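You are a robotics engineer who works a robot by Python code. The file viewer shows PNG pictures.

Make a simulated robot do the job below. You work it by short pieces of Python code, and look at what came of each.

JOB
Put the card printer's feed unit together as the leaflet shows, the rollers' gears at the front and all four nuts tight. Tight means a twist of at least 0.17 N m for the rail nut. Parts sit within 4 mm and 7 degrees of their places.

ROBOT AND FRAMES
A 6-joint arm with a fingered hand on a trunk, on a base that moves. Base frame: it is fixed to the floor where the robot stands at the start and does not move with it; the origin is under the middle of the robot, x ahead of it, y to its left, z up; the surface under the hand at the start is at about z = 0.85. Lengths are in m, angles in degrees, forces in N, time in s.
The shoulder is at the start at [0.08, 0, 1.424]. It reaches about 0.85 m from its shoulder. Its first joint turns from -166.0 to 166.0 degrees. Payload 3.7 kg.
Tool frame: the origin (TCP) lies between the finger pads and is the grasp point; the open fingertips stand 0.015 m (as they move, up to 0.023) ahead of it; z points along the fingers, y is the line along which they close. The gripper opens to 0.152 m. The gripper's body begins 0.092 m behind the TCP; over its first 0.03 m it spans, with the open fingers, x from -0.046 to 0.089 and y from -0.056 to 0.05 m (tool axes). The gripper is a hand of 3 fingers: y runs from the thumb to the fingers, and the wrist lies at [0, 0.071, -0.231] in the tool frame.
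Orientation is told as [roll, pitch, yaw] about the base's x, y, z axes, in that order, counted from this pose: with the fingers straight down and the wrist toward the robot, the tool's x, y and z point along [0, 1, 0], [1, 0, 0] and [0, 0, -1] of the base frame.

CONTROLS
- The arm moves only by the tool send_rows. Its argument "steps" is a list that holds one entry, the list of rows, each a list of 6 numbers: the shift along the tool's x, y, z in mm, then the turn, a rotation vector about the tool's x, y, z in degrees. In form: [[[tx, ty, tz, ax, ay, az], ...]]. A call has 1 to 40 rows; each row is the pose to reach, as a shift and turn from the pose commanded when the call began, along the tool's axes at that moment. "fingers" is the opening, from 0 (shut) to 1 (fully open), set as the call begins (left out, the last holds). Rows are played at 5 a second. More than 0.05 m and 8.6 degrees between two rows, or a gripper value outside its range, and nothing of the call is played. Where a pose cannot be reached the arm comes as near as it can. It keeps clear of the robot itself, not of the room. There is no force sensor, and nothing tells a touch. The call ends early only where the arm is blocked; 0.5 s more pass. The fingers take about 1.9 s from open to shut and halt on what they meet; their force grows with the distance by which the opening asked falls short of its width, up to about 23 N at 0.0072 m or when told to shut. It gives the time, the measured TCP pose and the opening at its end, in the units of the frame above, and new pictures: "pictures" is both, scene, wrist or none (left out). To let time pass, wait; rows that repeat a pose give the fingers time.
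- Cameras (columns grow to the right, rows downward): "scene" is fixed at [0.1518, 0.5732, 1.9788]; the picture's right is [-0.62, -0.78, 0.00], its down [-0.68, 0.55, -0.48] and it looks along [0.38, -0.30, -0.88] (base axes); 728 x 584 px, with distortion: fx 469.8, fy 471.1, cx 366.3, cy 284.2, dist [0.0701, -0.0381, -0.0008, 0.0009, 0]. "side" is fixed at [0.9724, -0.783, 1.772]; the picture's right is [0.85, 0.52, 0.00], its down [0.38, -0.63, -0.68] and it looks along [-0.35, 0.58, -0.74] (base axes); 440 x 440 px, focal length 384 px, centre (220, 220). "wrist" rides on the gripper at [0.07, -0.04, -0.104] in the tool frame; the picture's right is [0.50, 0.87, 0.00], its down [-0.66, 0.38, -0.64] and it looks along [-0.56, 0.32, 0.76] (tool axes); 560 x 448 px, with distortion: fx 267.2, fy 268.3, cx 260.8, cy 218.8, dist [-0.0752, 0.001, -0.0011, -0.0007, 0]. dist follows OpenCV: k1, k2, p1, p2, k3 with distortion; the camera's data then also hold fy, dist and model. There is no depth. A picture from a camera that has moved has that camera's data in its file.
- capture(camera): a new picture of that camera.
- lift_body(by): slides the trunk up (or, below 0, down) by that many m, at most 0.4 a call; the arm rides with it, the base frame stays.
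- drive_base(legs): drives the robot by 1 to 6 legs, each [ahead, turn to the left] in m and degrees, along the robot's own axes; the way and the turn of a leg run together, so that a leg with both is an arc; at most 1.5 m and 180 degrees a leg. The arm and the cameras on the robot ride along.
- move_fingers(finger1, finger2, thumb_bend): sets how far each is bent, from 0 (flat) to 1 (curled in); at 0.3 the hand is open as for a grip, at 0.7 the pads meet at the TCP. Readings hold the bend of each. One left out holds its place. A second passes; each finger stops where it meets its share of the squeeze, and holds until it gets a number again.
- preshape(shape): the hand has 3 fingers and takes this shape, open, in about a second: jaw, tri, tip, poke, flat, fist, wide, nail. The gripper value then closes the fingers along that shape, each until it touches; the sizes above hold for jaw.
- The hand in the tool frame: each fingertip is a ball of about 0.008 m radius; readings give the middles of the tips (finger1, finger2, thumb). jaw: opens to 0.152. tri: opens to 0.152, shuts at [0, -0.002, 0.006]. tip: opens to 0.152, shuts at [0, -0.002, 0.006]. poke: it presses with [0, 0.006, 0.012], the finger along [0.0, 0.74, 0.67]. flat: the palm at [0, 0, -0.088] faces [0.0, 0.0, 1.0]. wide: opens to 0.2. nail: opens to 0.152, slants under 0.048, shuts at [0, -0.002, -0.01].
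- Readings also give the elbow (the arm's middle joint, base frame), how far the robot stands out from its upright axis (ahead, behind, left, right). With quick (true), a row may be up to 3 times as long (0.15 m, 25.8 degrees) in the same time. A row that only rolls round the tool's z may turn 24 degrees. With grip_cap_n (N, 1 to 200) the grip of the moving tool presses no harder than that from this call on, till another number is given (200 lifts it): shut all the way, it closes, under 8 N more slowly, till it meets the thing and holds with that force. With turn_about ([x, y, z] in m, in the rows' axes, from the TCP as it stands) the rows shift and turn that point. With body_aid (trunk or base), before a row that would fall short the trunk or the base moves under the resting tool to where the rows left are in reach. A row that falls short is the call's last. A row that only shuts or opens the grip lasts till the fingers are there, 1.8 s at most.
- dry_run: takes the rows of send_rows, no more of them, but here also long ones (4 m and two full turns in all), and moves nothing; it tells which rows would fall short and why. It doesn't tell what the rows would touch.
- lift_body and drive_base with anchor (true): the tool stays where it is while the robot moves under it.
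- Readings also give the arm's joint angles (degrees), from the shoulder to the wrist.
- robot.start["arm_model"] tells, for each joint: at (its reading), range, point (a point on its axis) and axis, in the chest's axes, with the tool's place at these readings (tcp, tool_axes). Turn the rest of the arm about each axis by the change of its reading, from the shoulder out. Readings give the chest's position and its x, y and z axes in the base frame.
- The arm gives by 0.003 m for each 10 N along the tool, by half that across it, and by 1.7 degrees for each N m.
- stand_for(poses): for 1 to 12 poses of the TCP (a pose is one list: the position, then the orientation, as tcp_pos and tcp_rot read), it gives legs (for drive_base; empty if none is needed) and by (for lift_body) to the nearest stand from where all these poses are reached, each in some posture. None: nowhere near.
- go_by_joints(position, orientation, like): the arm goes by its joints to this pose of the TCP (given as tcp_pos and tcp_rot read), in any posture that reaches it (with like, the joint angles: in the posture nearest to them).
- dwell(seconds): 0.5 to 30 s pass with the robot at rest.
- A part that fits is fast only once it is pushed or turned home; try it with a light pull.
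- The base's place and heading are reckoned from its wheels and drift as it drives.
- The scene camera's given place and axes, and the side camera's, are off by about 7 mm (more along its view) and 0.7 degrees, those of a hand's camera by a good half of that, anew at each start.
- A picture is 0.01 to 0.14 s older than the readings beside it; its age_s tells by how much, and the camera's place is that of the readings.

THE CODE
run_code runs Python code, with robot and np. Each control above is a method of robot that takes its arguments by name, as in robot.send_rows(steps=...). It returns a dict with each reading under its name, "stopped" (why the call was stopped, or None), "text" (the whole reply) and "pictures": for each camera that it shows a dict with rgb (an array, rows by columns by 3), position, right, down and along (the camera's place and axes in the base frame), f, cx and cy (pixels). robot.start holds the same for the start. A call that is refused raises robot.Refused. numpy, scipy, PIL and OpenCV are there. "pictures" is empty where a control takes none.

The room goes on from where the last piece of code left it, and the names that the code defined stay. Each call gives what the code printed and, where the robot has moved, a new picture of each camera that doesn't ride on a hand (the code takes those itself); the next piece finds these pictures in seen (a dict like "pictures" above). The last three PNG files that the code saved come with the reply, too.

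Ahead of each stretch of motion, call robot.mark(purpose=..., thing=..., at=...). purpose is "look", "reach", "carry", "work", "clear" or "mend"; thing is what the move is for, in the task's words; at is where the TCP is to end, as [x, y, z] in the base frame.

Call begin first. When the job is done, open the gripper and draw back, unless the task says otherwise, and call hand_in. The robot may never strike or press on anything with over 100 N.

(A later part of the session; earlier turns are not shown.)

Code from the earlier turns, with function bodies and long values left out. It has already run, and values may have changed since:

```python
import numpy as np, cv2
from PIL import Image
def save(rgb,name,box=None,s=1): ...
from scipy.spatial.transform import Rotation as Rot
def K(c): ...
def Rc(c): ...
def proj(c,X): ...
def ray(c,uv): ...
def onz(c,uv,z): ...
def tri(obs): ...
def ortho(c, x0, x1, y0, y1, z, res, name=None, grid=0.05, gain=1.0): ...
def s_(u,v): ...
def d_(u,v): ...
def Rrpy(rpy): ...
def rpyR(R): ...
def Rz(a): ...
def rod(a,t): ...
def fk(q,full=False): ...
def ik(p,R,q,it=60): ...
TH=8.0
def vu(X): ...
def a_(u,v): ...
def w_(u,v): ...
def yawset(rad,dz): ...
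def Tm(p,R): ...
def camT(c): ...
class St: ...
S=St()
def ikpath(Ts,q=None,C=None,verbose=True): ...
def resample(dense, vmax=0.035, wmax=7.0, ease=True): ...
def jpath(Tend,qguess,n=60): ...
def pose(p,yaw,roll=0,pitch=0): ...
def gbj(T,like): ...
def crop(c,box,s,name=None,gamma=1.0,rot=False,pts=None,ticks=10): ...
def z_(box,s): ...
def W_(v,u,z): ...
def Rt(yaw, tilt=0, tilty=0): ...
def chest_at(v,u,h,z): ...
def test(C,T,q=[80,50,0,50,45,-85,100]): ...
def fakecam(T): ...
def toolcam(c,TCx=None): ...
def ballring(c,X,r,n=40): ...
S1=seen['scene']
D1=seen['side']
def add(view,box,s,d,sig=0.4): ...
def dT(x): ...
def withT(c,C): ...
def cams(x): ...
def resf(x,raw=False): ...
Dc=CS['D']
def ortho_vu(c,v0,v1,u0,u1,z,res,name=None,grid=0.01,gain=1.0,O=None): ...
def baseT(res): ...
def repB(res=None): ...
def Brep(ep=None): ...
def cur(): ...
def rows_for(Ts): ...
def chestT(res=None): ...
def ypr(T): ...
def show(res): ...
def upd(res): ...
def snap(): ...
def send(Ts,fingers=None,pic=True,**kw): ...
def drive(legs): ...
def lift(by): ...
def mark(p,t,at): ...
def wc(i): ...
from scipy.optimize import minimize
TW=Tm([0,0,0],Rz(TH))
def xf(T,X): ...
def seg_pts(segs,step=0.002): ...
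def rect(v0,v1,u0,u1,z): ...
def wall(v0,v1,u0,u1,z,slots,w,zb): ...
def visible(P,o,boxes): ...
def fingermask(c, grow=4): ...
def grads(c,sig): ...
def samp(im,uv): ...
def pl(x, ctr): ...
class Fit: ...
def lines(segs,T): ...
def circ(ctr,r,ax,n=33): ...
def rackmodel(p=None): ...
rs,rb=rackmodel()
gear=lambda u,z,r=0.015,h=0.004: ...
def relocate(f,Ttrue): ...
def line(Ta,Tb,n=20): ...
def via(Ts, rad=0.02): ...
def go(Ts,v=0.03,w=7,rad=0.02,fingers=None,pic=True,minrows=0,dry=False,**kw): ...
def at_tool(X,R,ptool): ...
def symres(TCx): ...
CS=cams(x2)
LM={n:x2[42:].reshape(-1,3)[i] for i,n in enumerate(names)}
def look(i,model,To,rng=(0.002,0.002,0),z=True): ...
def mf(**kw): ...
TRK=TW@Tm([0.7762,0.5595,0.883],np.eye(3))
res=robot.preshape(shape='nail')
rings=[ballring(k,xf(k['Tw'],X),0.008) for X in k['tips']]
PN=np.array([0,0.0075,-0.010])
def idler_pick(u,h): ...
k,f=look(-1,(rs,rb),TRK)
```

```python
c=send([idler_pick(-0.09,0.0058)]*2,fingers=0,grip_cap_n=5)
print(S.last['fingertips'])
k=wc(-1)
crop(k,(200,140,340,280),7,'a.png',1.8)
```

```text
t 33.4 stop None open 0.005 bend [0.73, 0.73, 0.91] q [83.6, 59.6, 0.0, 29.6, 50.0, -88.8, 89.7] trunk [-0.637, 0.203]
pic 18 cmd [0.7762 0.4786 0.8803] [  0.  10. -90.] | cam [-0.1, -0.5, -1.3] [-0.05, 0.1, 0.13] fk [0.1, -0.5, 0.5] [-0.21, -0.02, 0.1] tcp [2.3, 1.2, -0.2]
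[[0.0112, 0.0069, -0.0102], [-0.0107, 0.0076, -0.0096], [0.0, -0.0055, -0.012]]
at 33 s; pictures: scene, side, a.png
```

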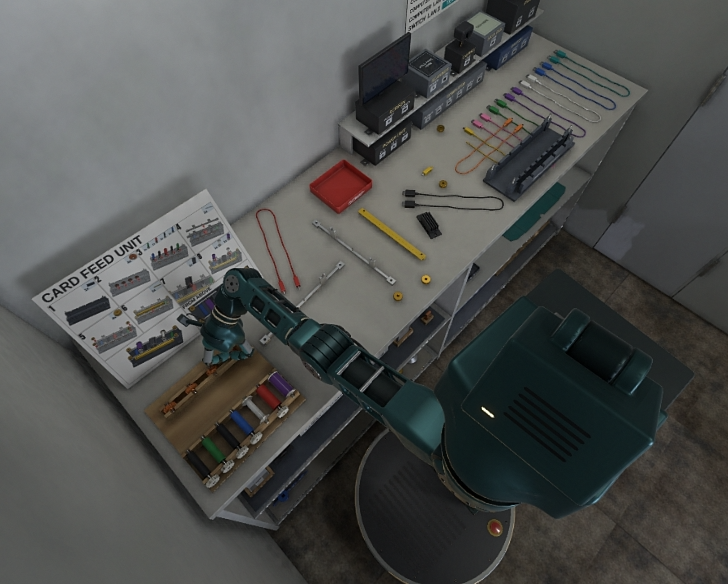

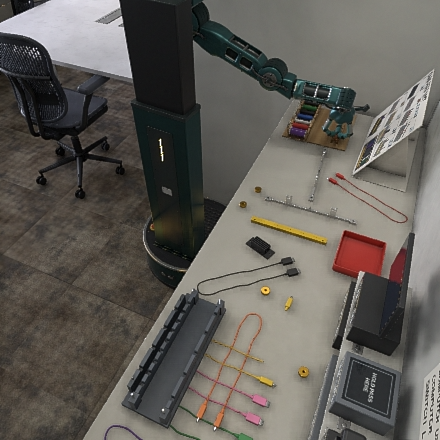

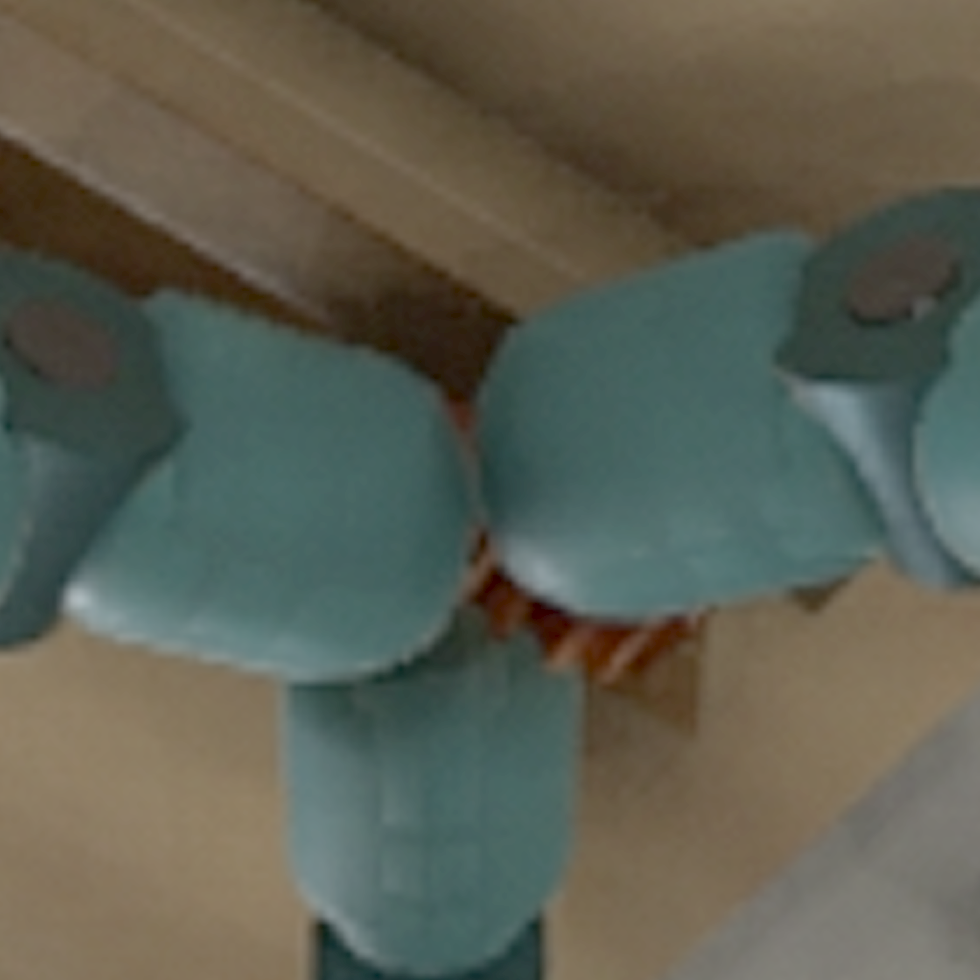

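```python
mark('carry','idler gear',idler_pick(-0.09,0.03)[:3,3])
c=go([idler_pick(-0.09,0.028)],v=0.006)
print(S.last['fingertips'])
k=wc(-1)
crop(k,(200,120,340,260),7,'a.png',1.8)
crop(withT(robot.capture(camera='side')['pictures']['side'],camT(Dc)),(315,90,365,150),14,'b.png',1.2)
```

```text
ik worst 0.0000 min [ 84.  59.  30.  50. -93.  90.] max [ 84.  59.  36.  50. -89.  94.] end [ 84.  59.  36.  50. -93.  94.]
t 34.8 stop None open 0.005 bend [0.73, 0.73, 0.92] q [83.6, 58.5, 0.0, 36.8, 50.0, -92.8, 94.5] trunk [-0.637, 0.203]
pic 19 cmd [0.7762 0.4786 0.9025] [  0.  10. -90.] | cam [2.2, -0.3, -1.2] [-0.03, 0.11, -0.04] fk [-0.2, 0.1, 0.2] [-0.07, 0.06, 0.07] tcp [0.6, -0.3, -0.3]
[[0.0112, 0.0069, -0.0102], [-0.0107, 0.0076, -0.0096], [0.0, -0.0055, -0.012]]
at 35 s; pictures: scene, side, a.png, b.png
```

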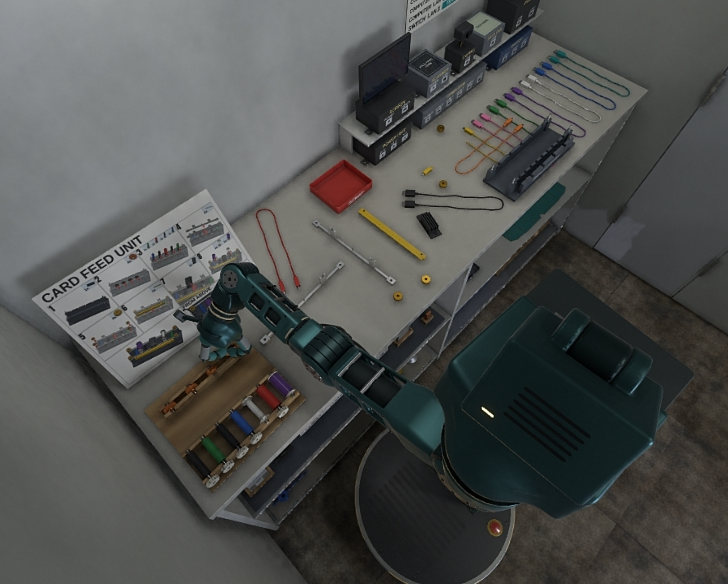

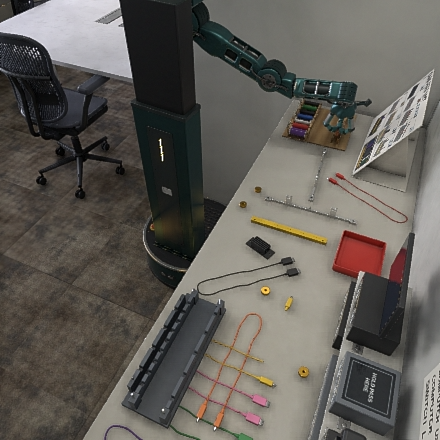

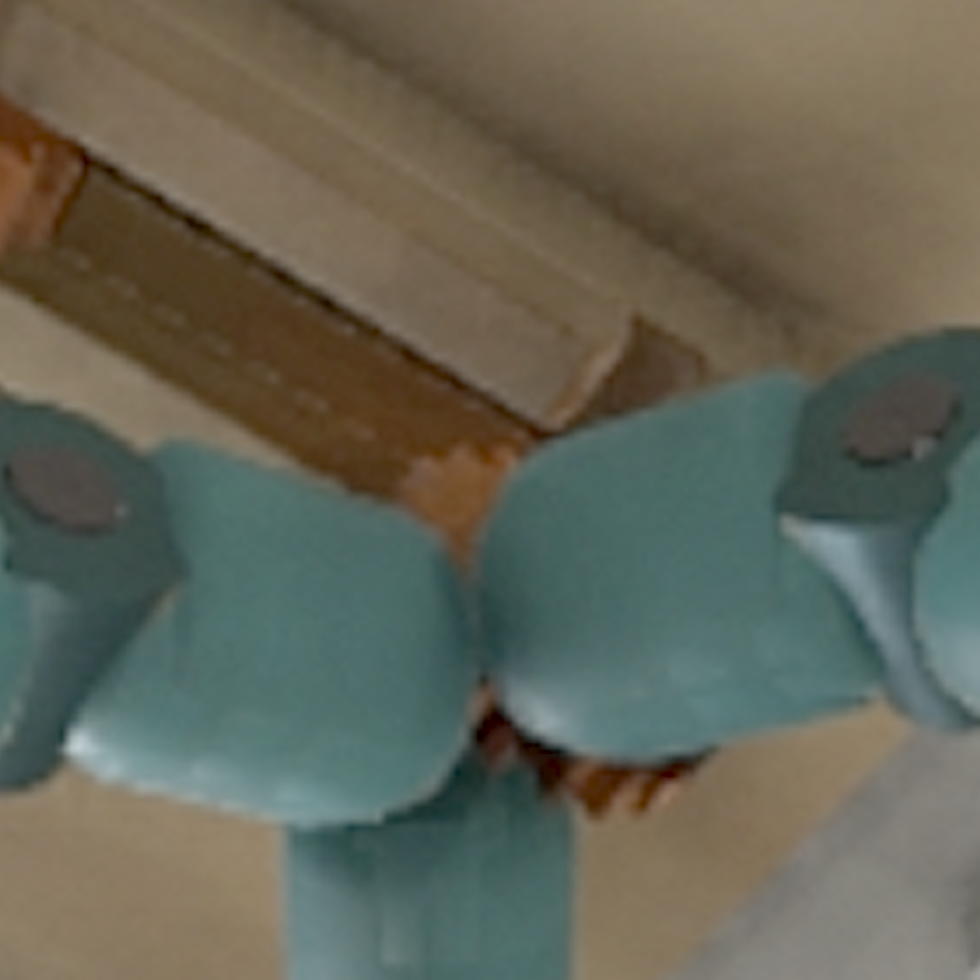

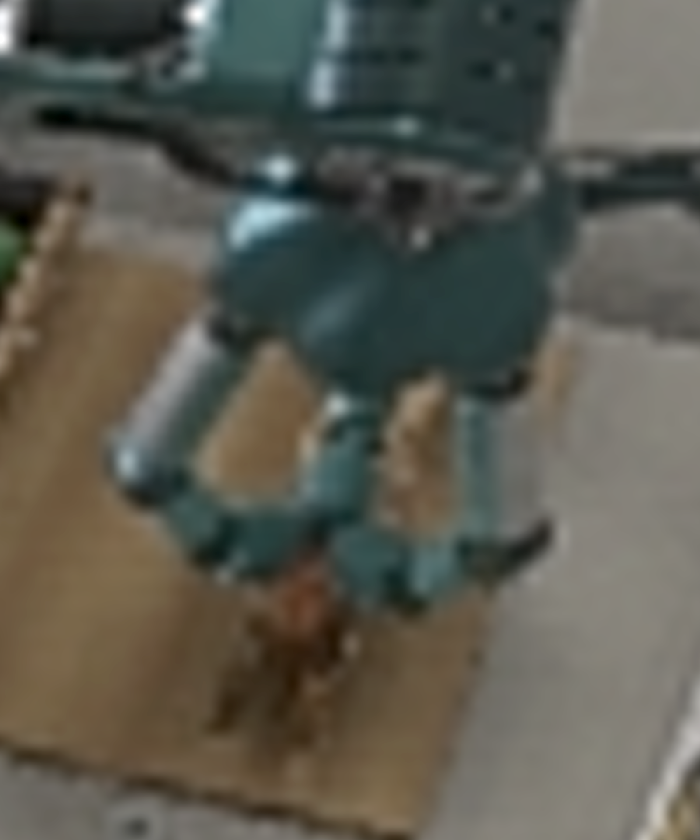

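```python
def framemodel(p=None):
    d=dict(a=0.038,t=0.008,o0=-0.066,o1=-0.056,ou=0.13,pitch=0.028,w=0.011,pv=0.008,pu0=0.134,pu1=0.156,zb=-0.041,f=-0.069,b=0.048,pl=0.159); d.update(p or {})
    segs=[];boxes=[]; P_=d['pitch']
    for v0,v1,uu,sl in [(d['o0'],d['o1'],d['ou'],np.array([-3,-1,1,3])*P_),(-d['a']-d['t']/2,-d['a']+d['t']/2,d['pu0'],np.arange(-4,5)*P_),(d['a']-d['t']/2,d['a']+d['t']/2,d['pu0'],np.arange(-2,3)*2*P_)]:
        a,b=wall(v0,v1,-uu,uu,0,sl,d['w'],d['zb']);segs+=a;boxes+=b
    for sv in (-1,1):
        for su in (-1,1):
            u0,u1=sorted([su*d['pu0'],su*d['pu1']]); segs+=rect(sv*d['a']-d['pv'],sv*d['a']+d['pv'],u0,u1,0); boxes.append((sv*d['a']-d['pv'],sv*d['a']+d['pv'],u0,u1,d['zb'],0))
    segs+=rect(d['f'],d['b'],-d['pl'],d['pl'],d['zb']); boxes.append((d['f'],d['b'],-d['pl'],d['pl'],d['zb']-0.008,d['zb']))
    return segs,boxes,d
ctr=np.mean([vu(LM[n]) for n in ['studFL','studBL','studFR','studBR']],0); print(ctr)
TFR=TW@Tm([ctr[0],ctr[1],0.902],Rz(-1.3))
fs,fb,fd=framemodel()
for i in range(4): CS[i]['tips']=S.W[i]['tips']
F=Fit([CS[0],CS[1],CS[2],CS[3]],fs,fb,TFR).run((0.002,0.002,0))
def studlines(T,h=0.02): 
    L=[]
    for sv in (-1,1):
        for su in (-1,1): L+=[xf(T,circ((sv*0.038,su*0.145,z),0.0025,2)) for z in (0,h)]
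    for su in (-1,1): L+=[xf(T,circ((-0.061,su*0.112,z),0.0015,2)) for z in (0,0.01)]
    return L
crop(CS[1],(80,180,310,305),7,'a.png',1.7,pts=lines(fs,F.T)+studlines(F.T))
crop(CS[2],(155,0,445,235),5.5,'b.png',1.7,pts=lines(fs,F.T)+studlines(F.T))
```

```text
[ 0.60815 -0.5765   0.92165]
code24:66: RuntimeWarning: Mean of empty slice.
  s.ctr=np.mean([s.P[v[1]].mean(0) for v in s.v],0)
numpy/_core/_methods.py:136: RuntimeWarning: invalid value encountered in divide
  ret = um.true_divide(
Traceback (most recent call last):
  File "code40", line 16, in <module>
    F=Fit([CS[0],CS[1],CS[2],CS[3]],fs,fb,TFR).run((0.002,0.002,0))
  File "code24", line 80, in run
    best.append((s.score(pl([dv,du,a],s.ctr),1.3),dv,du,a))
                 ~~~~~~~^^^^^^^^^^^^^^^^^^^^^^^^^
  File "code24", line 72, in score
    g=np.sqrt(((samp(G[sig][0],uv)*n[:,:1]+samp(G[sig][1],uv)*n[:,1:])**2).sum(1))
                ~~~~^^^^^^^^^^^^^^
  File "code24", line 50, in samp
    def samp(im,uv): return cv2.remap(im,uv[:,0].astype(np.float32)[None],uv[:,1].astype(np.float32)[None],cv2.INTER_CUBIC)[0]
                            ~~~~~~~~~^^^^^^^^^^^^^^^^^^^^^^^^^^^^^^^^^^^^^^^^^^^^^^^^^^^^^^^^^^^^^^^^^^^^^^^^^^^^^^^^^^^^^^
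cv2.error: OpenCV(4.12.0) /io/opencv/modules/imgproc/src/imgwarp.cpp:1703: error: (-215:Assertion failed) !_map1.empty() in function 'remap'
at 35 s; pictures: none, as the robot has not moved
```

```python
views=[CS[0],CS[1],CS[2]]
def fitparams(views,model,To,keys,p0=None,sig=0.7,iters=2):
    d=model(p0)[2]; T=To
    for it in range(iters):
        sg,bx,_=model(d); F=Fit(views,sg,bx,T)
        ns=[max(2,int(np.linalg.norm(np.subtract(b,a))/0.002)) for a,b in sg]
        def pts(dd):
            s2=model(dd)[0]
            return np.vstack([np.array(a)+np.subtract(b,a)*((np.arange(n)+0.5)/n)[:,None] for (a,b),n in zip(s2,ns)])
        def obj(y):
            dd=dict(d); dd.update({k:d[k]+y[4+i]*(1e-4 if k=='pitch' else 1e-3) for i,k in enumerate(keys)})
            return -F.score(pl(y[:4]*[1e-3,1e-3,0.3,1e-3],F.ctr),sig,pts(dd))+2e-4*np.sum(y**2)
        r=minimize(obj,np.zeros(4+len(keys)),method='Powell',bounds=[(-2.5,2.5)]*(4+len(keys)),options=dict(xtol=0.05,ftol=1e-4))
        y=r.x; d.update({k:d[k]+y[4+i]*(1e-4 if k=='pitch' else 1e-3) for i,k in enumerate(keys)}); T=T@pl(y[:4]*[1e-3,1e-3,0.3,1e-3],F.ctr)
        print(round(-r.fun,4),vu(T[:3,3]),round(np.degrees(np.arctan2(T[1,0],T[0,0]))-TH,2),{k:round(d[k]*1e3,2) for k in keys})
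    return d,T
fd,Tf=fitparams(views,framemodel,TFR,['a','t','o0','o1','ou','pitch','w','pv','pu0','pu1','zb','f','b','pl'])
fs,fb,_=framemodel(fd)
crop(CS[1],(80,180,310,305),7,'a.png',1.7,pts=lines(fs,Tf)+studlines(Tf))
crop(CS[2],(155,0,445,235),5.5,'b.png',1.7,pts=lines(fs,Tf)+studlines(Tf))
```

```text
0.4844 [ 0.6087 -0.5766  0.9021] -1.15 {'a': np.float64(38.03), 't': np.float64(8.35), 'o0': np.float64(-66.11), 'o1': np.float64(-55.39), 'ou': np.float64(129.94), 'pitch': np.float64(27.98), 'w': np.float64(10.98), 'pv': np.float64(8.05), 'pu0': np.float64(133.42), 'pu1': np.float64(155.75), 'zb': np.float64(-38.55), 'f': np.float64(-69.2), 'b': np.float64(47.97), 'pl': np.float64(159.47)}
0.4837 [ 0.6086 -0.5766  0.9022] -1.16 {'a': np.float64(38.03), 't': np.float64(8.36), 'o0': np.float64(-66.12), 'o1': np.float64(-55.4), 'ou': np.float64(129.95), 'pitch': np.float64(27.97), 'w': np.float64(10.98), 'pv': np.float64(8.1), 'pu0': np.float64(133.34), 'pu1': np.float64(155.7), 'zb': np.float64(-38.4), 'f': np.float64(-69.25), 'b': np.float64(47.95), 'pl': np.float64(159.49)}
Traceback (most recent call last):
  File "code41", line 20, in <module>
    crop(CS[1],(80,180,310,305),7,'a.png',1.7,pts=lines(fs,Tf)+studlines(Tf))
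                                                               ^^^^^^^^^
NameError: name 'studlines' is not defined
at 35 s; pictures: none, as the robot has not moved
```

```python
def studlines(T,h=0.02): 
    L=[]
    for sv in (-1,1):
        for su in (-1,1): L+=[xf(T,circ((sv*0.038,su*0.145,z),0.0025,2)) for z in (0,h)]
    for su in (-1,1): L+=[xf(T,circ((-0.061,su*0.112,z),0.0015,2)) for z in (0,0.01)]
    return L
fd.update(a=0.038,t=0.008,o0=-0.066,o1=-0.056,ou=0.13,pitch=0.028,w=0.011,pv=0.008,pu0=0.134,pu1=0.156,zb=-0.039,f=-0.069,b=0.048,pl=0.16)
fs,fb,_=framemodel(fd); TFR=Tf.copy()
crop(CS[2],(155,0,445,235),5,'b.png',1.7,pts=lines(fs,Tf)+studlines(Tf))
Sc=withT(S1,camT(CS['S'])); Dc=withT(D1,camT(CS['D']))
for p,z in [((648,90),0.853),((540,33),0.853),((596,247),0),((660,293),0),((566,228),0)]: print(p,vu(onz(Sc,p,z)))
for p in [(1025/2,0),(1119/2,110/2)]: print(vu(onz(CS[3],p,0)))
def Rf(yaw,tilt=0,tilty=0,T=None): return (TFR if T is None else T)[:3,:3]@TW[:3,:3].T@Rt(yaw,tilt,tilty)
for us,ub in [(-0.084,-0.80),(-0.084,-0.84),(-0.028,-0.80),(0.028,-0.76),(0.084,-0.72)]:
    vb=0.195-(0.281-ub)*np.tan(np.radians(5.6))
    print(us,ub,round(vb,3),[test(chest_at(vb,ub,84.4,1.2765),at_tool(xf(TFR,[-0.049,us,h]),Rf(-90,10),PN)) for h in (0.008,0.035,0.05)])
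```

```text
(648, 90) [ 0.4884 -1.12    0.853 ]
(540, 33) [ 0.9366 -1.1454  0.853 ]
(596, 247) [ 0.3201 -1.18    0.    ]
(660, 293) [-0.0236 -1.148   0.    ]
(566, 228) [ 0.4886 -1.1821  0.    ]
[-0.3507 -1.1554  0.    ]
[-0.6547 -1.1473  0.    ]
-0.084 -0.8 0.089 [([89, 34, 87, 55, -112, 113], np.float64(0.0)), ([89, 36, 90, 57, -115, 117], np.float64(0.0)), ([89, 37, 91, 58, -115, 119], np.float64(0.0054))]
-0.084 -0.84 0.085 [([84, 34, 87, 54, -108, 115], np.float64(0.0)), ([84, 36, 89, 55, -111, 119], np.float64(0.0)), ([84, 37, 90, 56, -112, 121], np.float64(0.0))]
-0.028 -0.8 0.089 [([82, 34, 87, 53, -107, 116], np.float64(0.0)), ([82, 36, 90, 54, -110, 120], np.float64(0.0)), ([82, 37, 91, 55, -111, 122], np.float64(0.0))]
0.028 -0.76 0.093 [([80, 33, 88, 52, -106, 118], np.float64(0.0)), ([80, 35, 91, 54, -109, 122], np.float64(0.0)), ([80, 37, 92, 54, -110, 124], np.float64(0.0))]
0.084 -0.72 0.097 [([78, 33, 88, 52, -105, 119], np.float64(0.0)), ([78, 35, 91, 53, -107, 123], np.float64(0.0)), ([78, 36, 92, 53, -109, 125], np.float64(0.0))]
at 35 s; pictures: b.png
```

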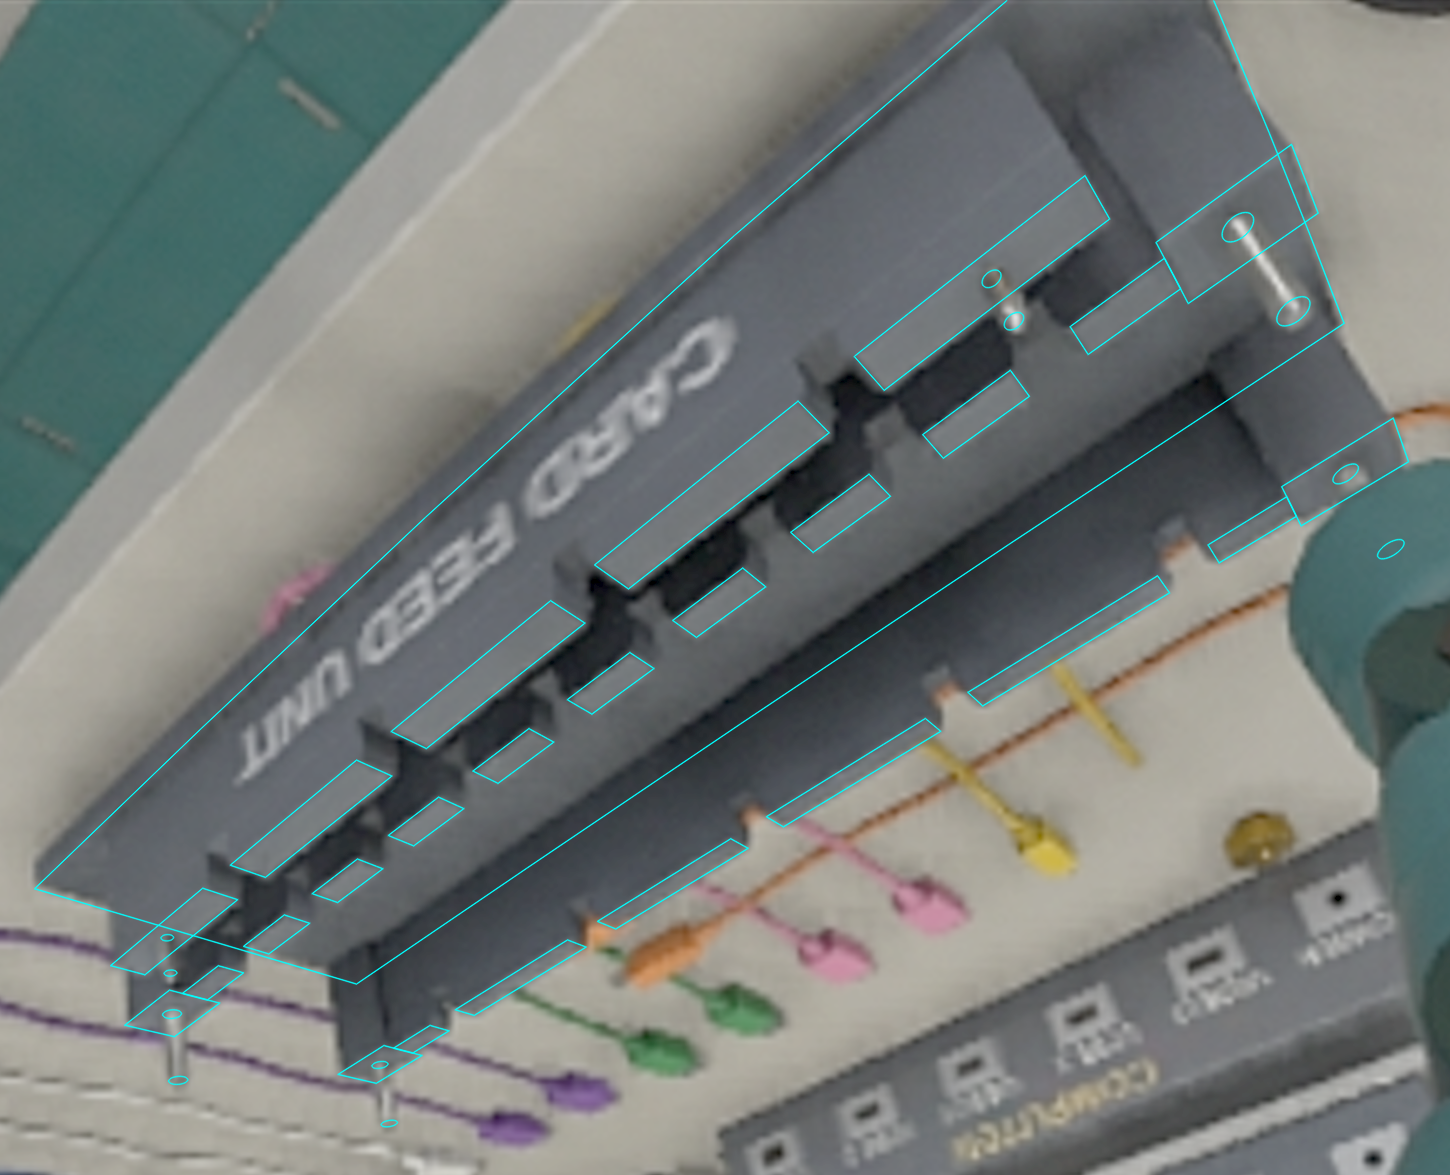

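```python
def heading(B): return np.degrees(np.arctan2(B[1,0],B[0,0]))
def arc_to(v,u,B=None):
    B=S.B if B is None else B
    d=(np.linalg.inv(B)@np.r_[W_(v,u,0),1])[:2]; sg=1 if d[0]>=0 else -1
    a=np.arctan2(sg*d[1],sg*d[0]); L=np.linalg.norm(d)*(a/np.sin(a) if abs(a)>1e-6 else 1)*sg
    return [L,np.degrees(2*a)], B@Tm([d[0],d[1],0],Rz(np.degrees(2*a)))
def idler_place(u,h,tilt=10): return at_tool(xf(TFR,[-0.049,u,h]),Rf(-90,tilt),PN)
leg,Bn=arc_to(0.055,-0.78); print(leg,heading(Bn)-TH)
Th=idler_place(-0.084,0.062)
mark('carry','idler gear',idler_place(-0.084,0.008)[:3,3])
T1=cur(); T1[2,3]+=0.04
go([T1,S.B@np.linalg.inv(Bn)@Th],v=0.025,rad=0.03,pic=False)
drive([leg])
c=snap()
k,f=look(-1,(fs,fb),TFR,(0.03,0.03,2.25))
crop(k,(0,0,560,448),2.6,'a.png',1.5,pts=lines(fs,f.T)+studlines(f.T))
```

```text
[np.float64(-1.0705635040988875), np.float64(-3.8855700961779074)] 80.53431874908965
ik worst 0.0036 min [  84.   43.   39.   50. -115.   96.] max [ 87.  59.  82.  58. -94. 115.] end [  87.   43.   82.   58. -115.  115.]
every row is in reach
fingertips at the last pose, as now bent (base frame): [[0.643, 0.516, 0.964], [0.621, 0.512, 0.964], [0.63, 0.526, 0.968]]
t 36.8 stop None open 0.005 bend [0.73, 0.73, 0.92] q [87.5, 42.4, 0.0, 82.3, 57.5, -115.2, 114.9] trunk [-0.637, 0.203]
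t 42.4 stop None open 0.005 bend [0.73, 0.73, 0.92] q [87.4, 42.5, 0.0, 82.2, 57.5, -115.1, 114.9] trunk [-0.637, 0.203]
base [ 0.0595 -0.7678  0.    ] 80.45 [0.1436, -0.7515, 86.6]
pic 20 cmd [ 0.5629 -0.639   0.9557] [  0.    10.   -91.24] | cam [0.6, -0.7, -2.9] [-0.27, -0.05, -0.03] fk [0.8, -1.4, -1.3] [-0.32, -0.14, -0.06] tcp [-0.5, -1.6, -2.3]
fit 0.544 median 0.185 dv,du mm [2.6 7.3] yaw 0.16 dz [0.4] n [559]
at 42 s; pictures: scene, side, a.png
```

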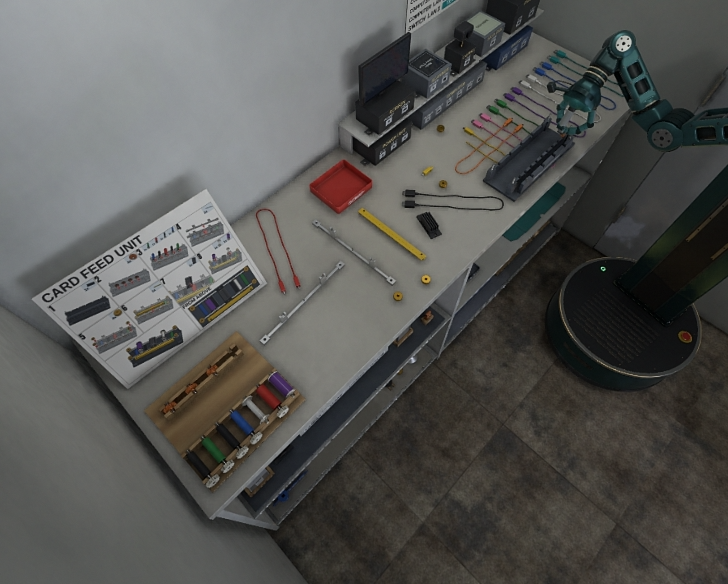

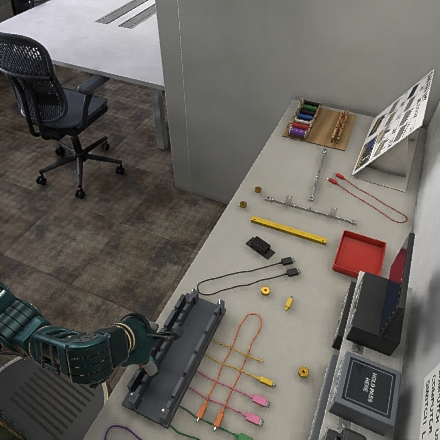

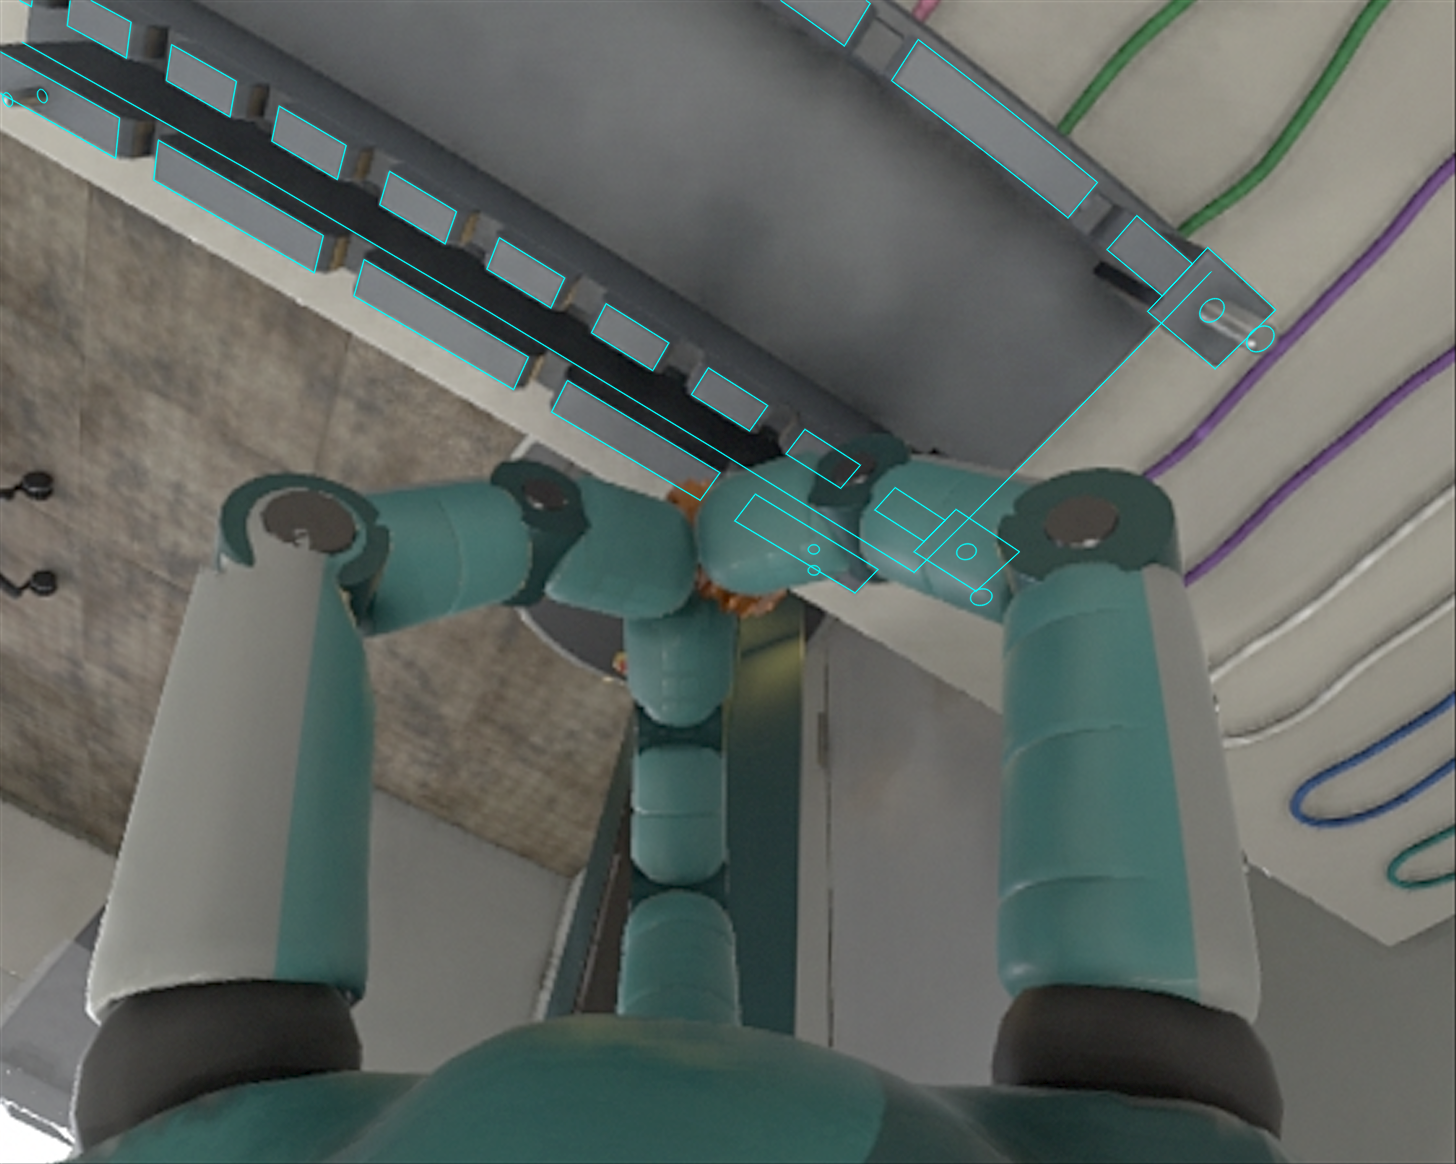

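```python
relocate(f,TFR)
c=go([idler_place(-0.084,0.031)],v=0.015)
k,f=look(-1,(fs,fb),TFR)
print('slot seen at',vu(xf(f.T,[-0.049,-0.084,0])),'pinch at',vu(xf(k['Tw'],PN)))
crop(k,(120,60,400,260),5,'a.png',1.7,pts=lines(fs,f.T))
```

```text
base [ 0.0563 -0.7735  0.    ] 80.29 object seen higher by mm 0.4
ik worst 0.0014 min [  88.   40.   80.   56. -115.  111.] max [  88.   42.   82.   57. -113.  115.] end [  88.   40.   80.   56. -113.  111.]
every row is in reach
fingertips at the last pose, as now bent (base frame): [[0.638, -0.581, 0.932], [0.616, -0.584, 0.932], [0.626, -0.571, 0.936]]
t 43.7 stop None open 0.005 bend [0.73, 0.73, 0.92] q [88.0, 39.9, 0.0, 80.1, 55.9, -112.9, 110.3] trunk [-0.637, 0.203]
pic 21 cmd [ 0.5581 -0.6504  0.9247] [  0.    10.   -91.16] | cam [-1.5, -2.0, -2.0] [-0.25, -0.02, -0.31] fk [0.2, -1.4, -1.4] [-0.34, -0.12, -0.37] tcp [-1.2, -0.3, -2.0]
fit 0.57 median 0.266 dv,du mm [ 0.7 -0.7] yaw -0.06 dz [0.9] n [417]
slot seen at [ 0.5586 -0.6603  0.9031] pinch at [ 0.5589 -0.6602  0.9321]
at 44 s; pictures: scene, side, a.png
```

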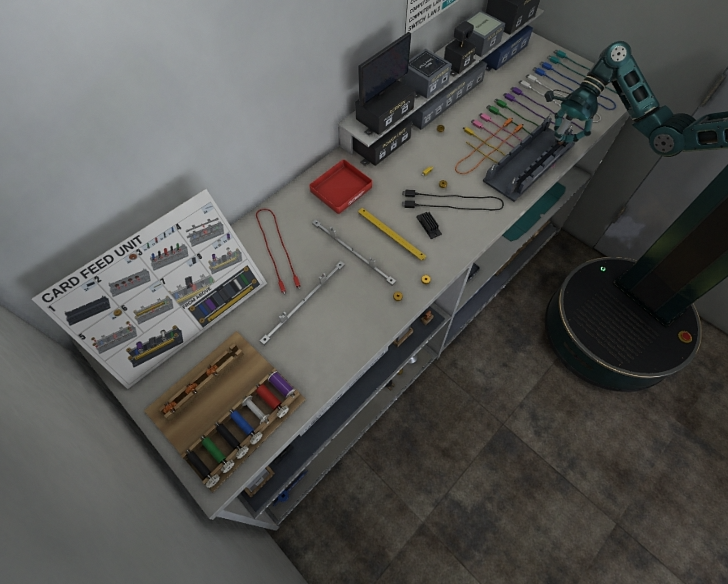

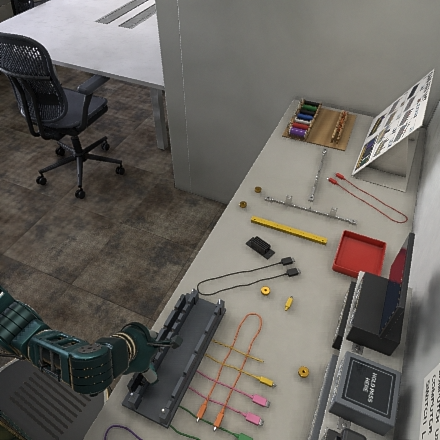

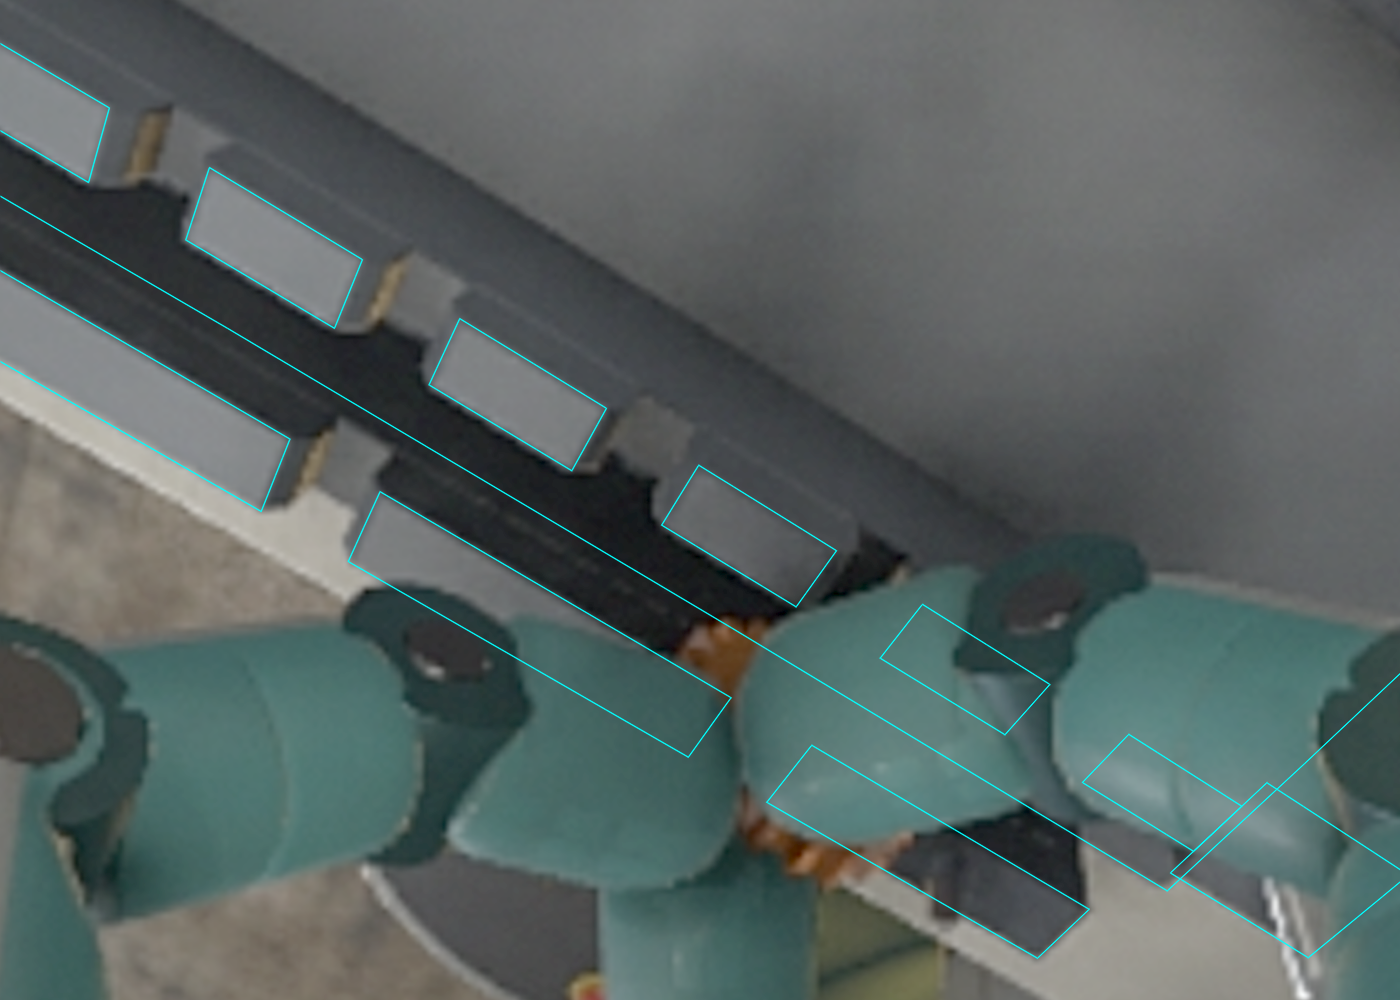

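```python
def sync(k,f,Ttrue,rot=True):
    # believe the picture: the hand's true pose relative to the fitted object
    Ta=Ttrue@np.linalg.inv(f.T)@k['Tw']; relocate(f,Ttrue)
    new=np.linalg.inv(S.B)@Ta
    if not rot: new[:3,:3]=S.rel[:3,:3]
    print('sync shift mm',np.round((new[:3,3]-S.rel[:3,3])*1e3,1),np.round(np.degrees(Rot.from_matrix(new[:3,:3]@S.rel[:3,:3].T).as_rotvec()),2))
    S.rel=new
sync(k,f,TFR)
c=go([idler_place(-0.084,0.0075)],v=0.006)
print(S.last['fingertips'])
k,f=look(-1,(fs,fb),TFR)
print('slot seen at',vu(xf(f.T,[-0.049,-0.084,0])),'pinch at',vu(xf(k['Tw'],PN)))
crop(k,(190,110,350,250),7,'a.png',1.7)
```

```text
base [ 0.0557 -0.7733  0.    ] 80.34 object seen higher by mm 0.9
sync shift mm [-0.4 -1.1 -2. ] [-0.3  -0.07 -0.34]
ik worst 0.0000 min [  88.   39.   77.   55. -113.  107.] max [  88.   40.   80.   56. -111.  110.] end [  88.   39.   77.   55. -111.  107.]
t 45.0 stop None open 0.005 bend [0.73, 0.73, 0.92] q [87.9, 38.7, 0.0, 77.4, 54.8, -111.1, 106.7] trunk [-0.637, 0.203]
pic 22 cmd [ 0.5581 -0.6504  0.9012] [  0.    10.   -91.16] | cam [1.5, 0.0, 0.4] [-0.21, -0.06, 0.23] fk [1.6, -0.2, 0.2] [-0.21, -0.14, 0.28] tcp [1.7, -0.4, 1.2]
[[0.0112, 0.0069, -0.0102], [-0.0107, 0.0076, -0.0096], [0.0, -0.0055, -0.012]]
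fit 0.55 median 0.247 dv,du mm [-0.3  0.5] yaw 0.02 dz [0.4] n [322]
slot seen at [ 0.5577 -0.6591  0.9027] pinch at [ 0.5582 -0.6586  0.9099]
at 45 s; pictures: scene, side, a.png
```

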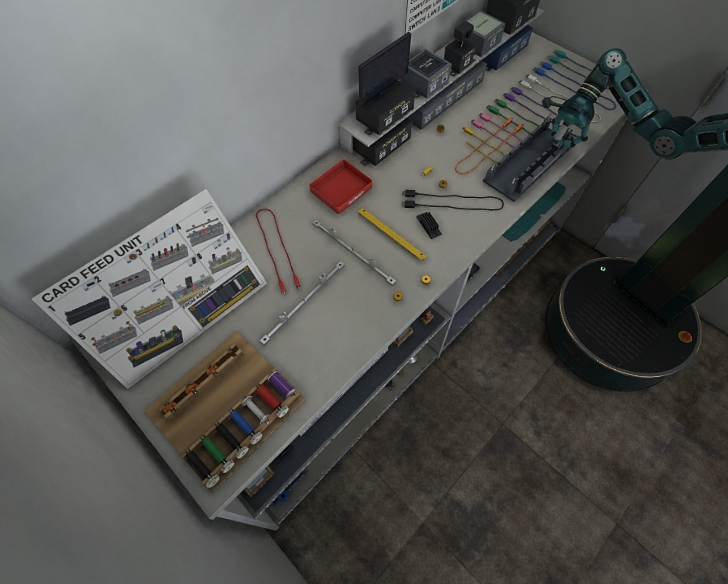

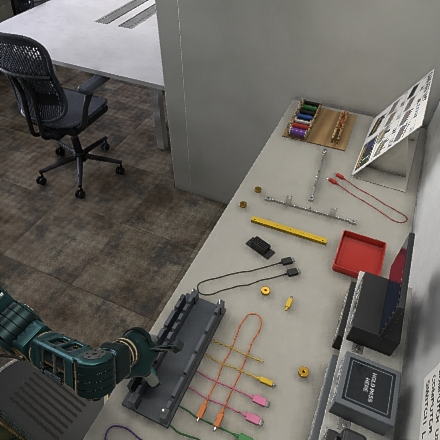

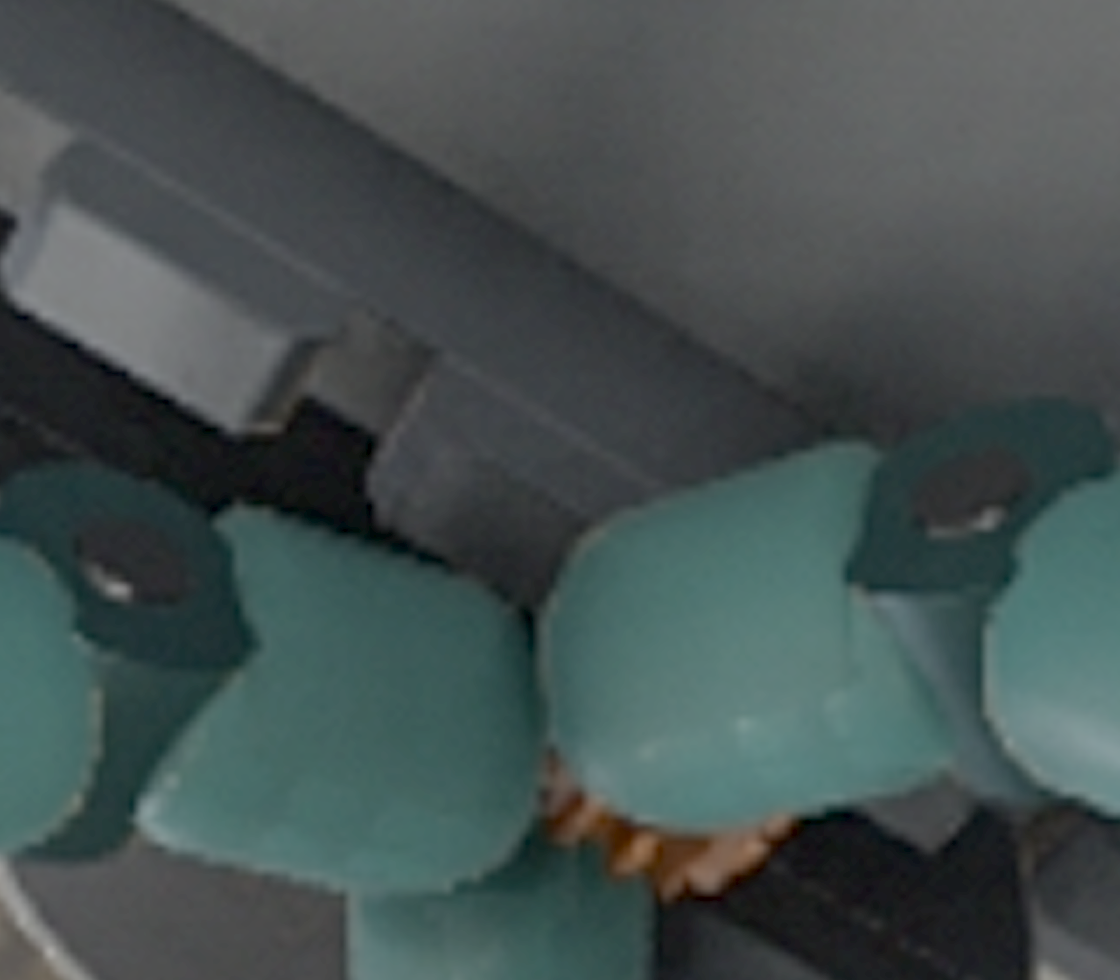

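```python
mark('clear','idler gear',idler_place(-0.084,0.05)[:3,3])
Tn=cur()
c=send([Tn,Tn,Tn]+resample(via([idler_place(-0.084,0.045)]),0.012),fingers=0.125)
print(S.last['fingertips'])
k,f=look(-1,(fs,fb),TFR)
G=[xf(f.T@Tm([-0.049,0,0],np.eye(3)),g) for g in gear(-0.084,-0.007,0.014)]
a=crop(k,(220,120,340,240),7,None,1.7); b=crop(k,(220,120,340,240),7,None,1.7,pts=G)
Image.fromarray(np.hstack([a,b])).save('a.png')
```

```text
t 47.6 stop None open 0.0193 bend [0.71, 0.71, 0.57] q [88.0, 41.2, 0.0, 81.4, 57.0, -114.6, 112.3] trunk [-0.637, 0.203]
pic 23 cmd [ 0.5581 -0.6504  0.9387] [  0.    10.   -91.16] | cam [1.9, 0.1, 0.3] [-0.22, -0.06, 0.22] fk [0.8, -0.7, 1.2] [-0.48, -0.17, 0.19] tcp [0.7, 0.5, 1.5]
[[0.016, 0.0087, -0.0107], [-0.0165, 0.0096, -0.0096], [-0.0003, -0.0184, -0.0103]]
fit 0.566 median 0.261 dv,du mm [0.1 0.6] yaw -0.03 dz [-0.] n [474]
at 48 s; pictures: scene, side, a.png
```

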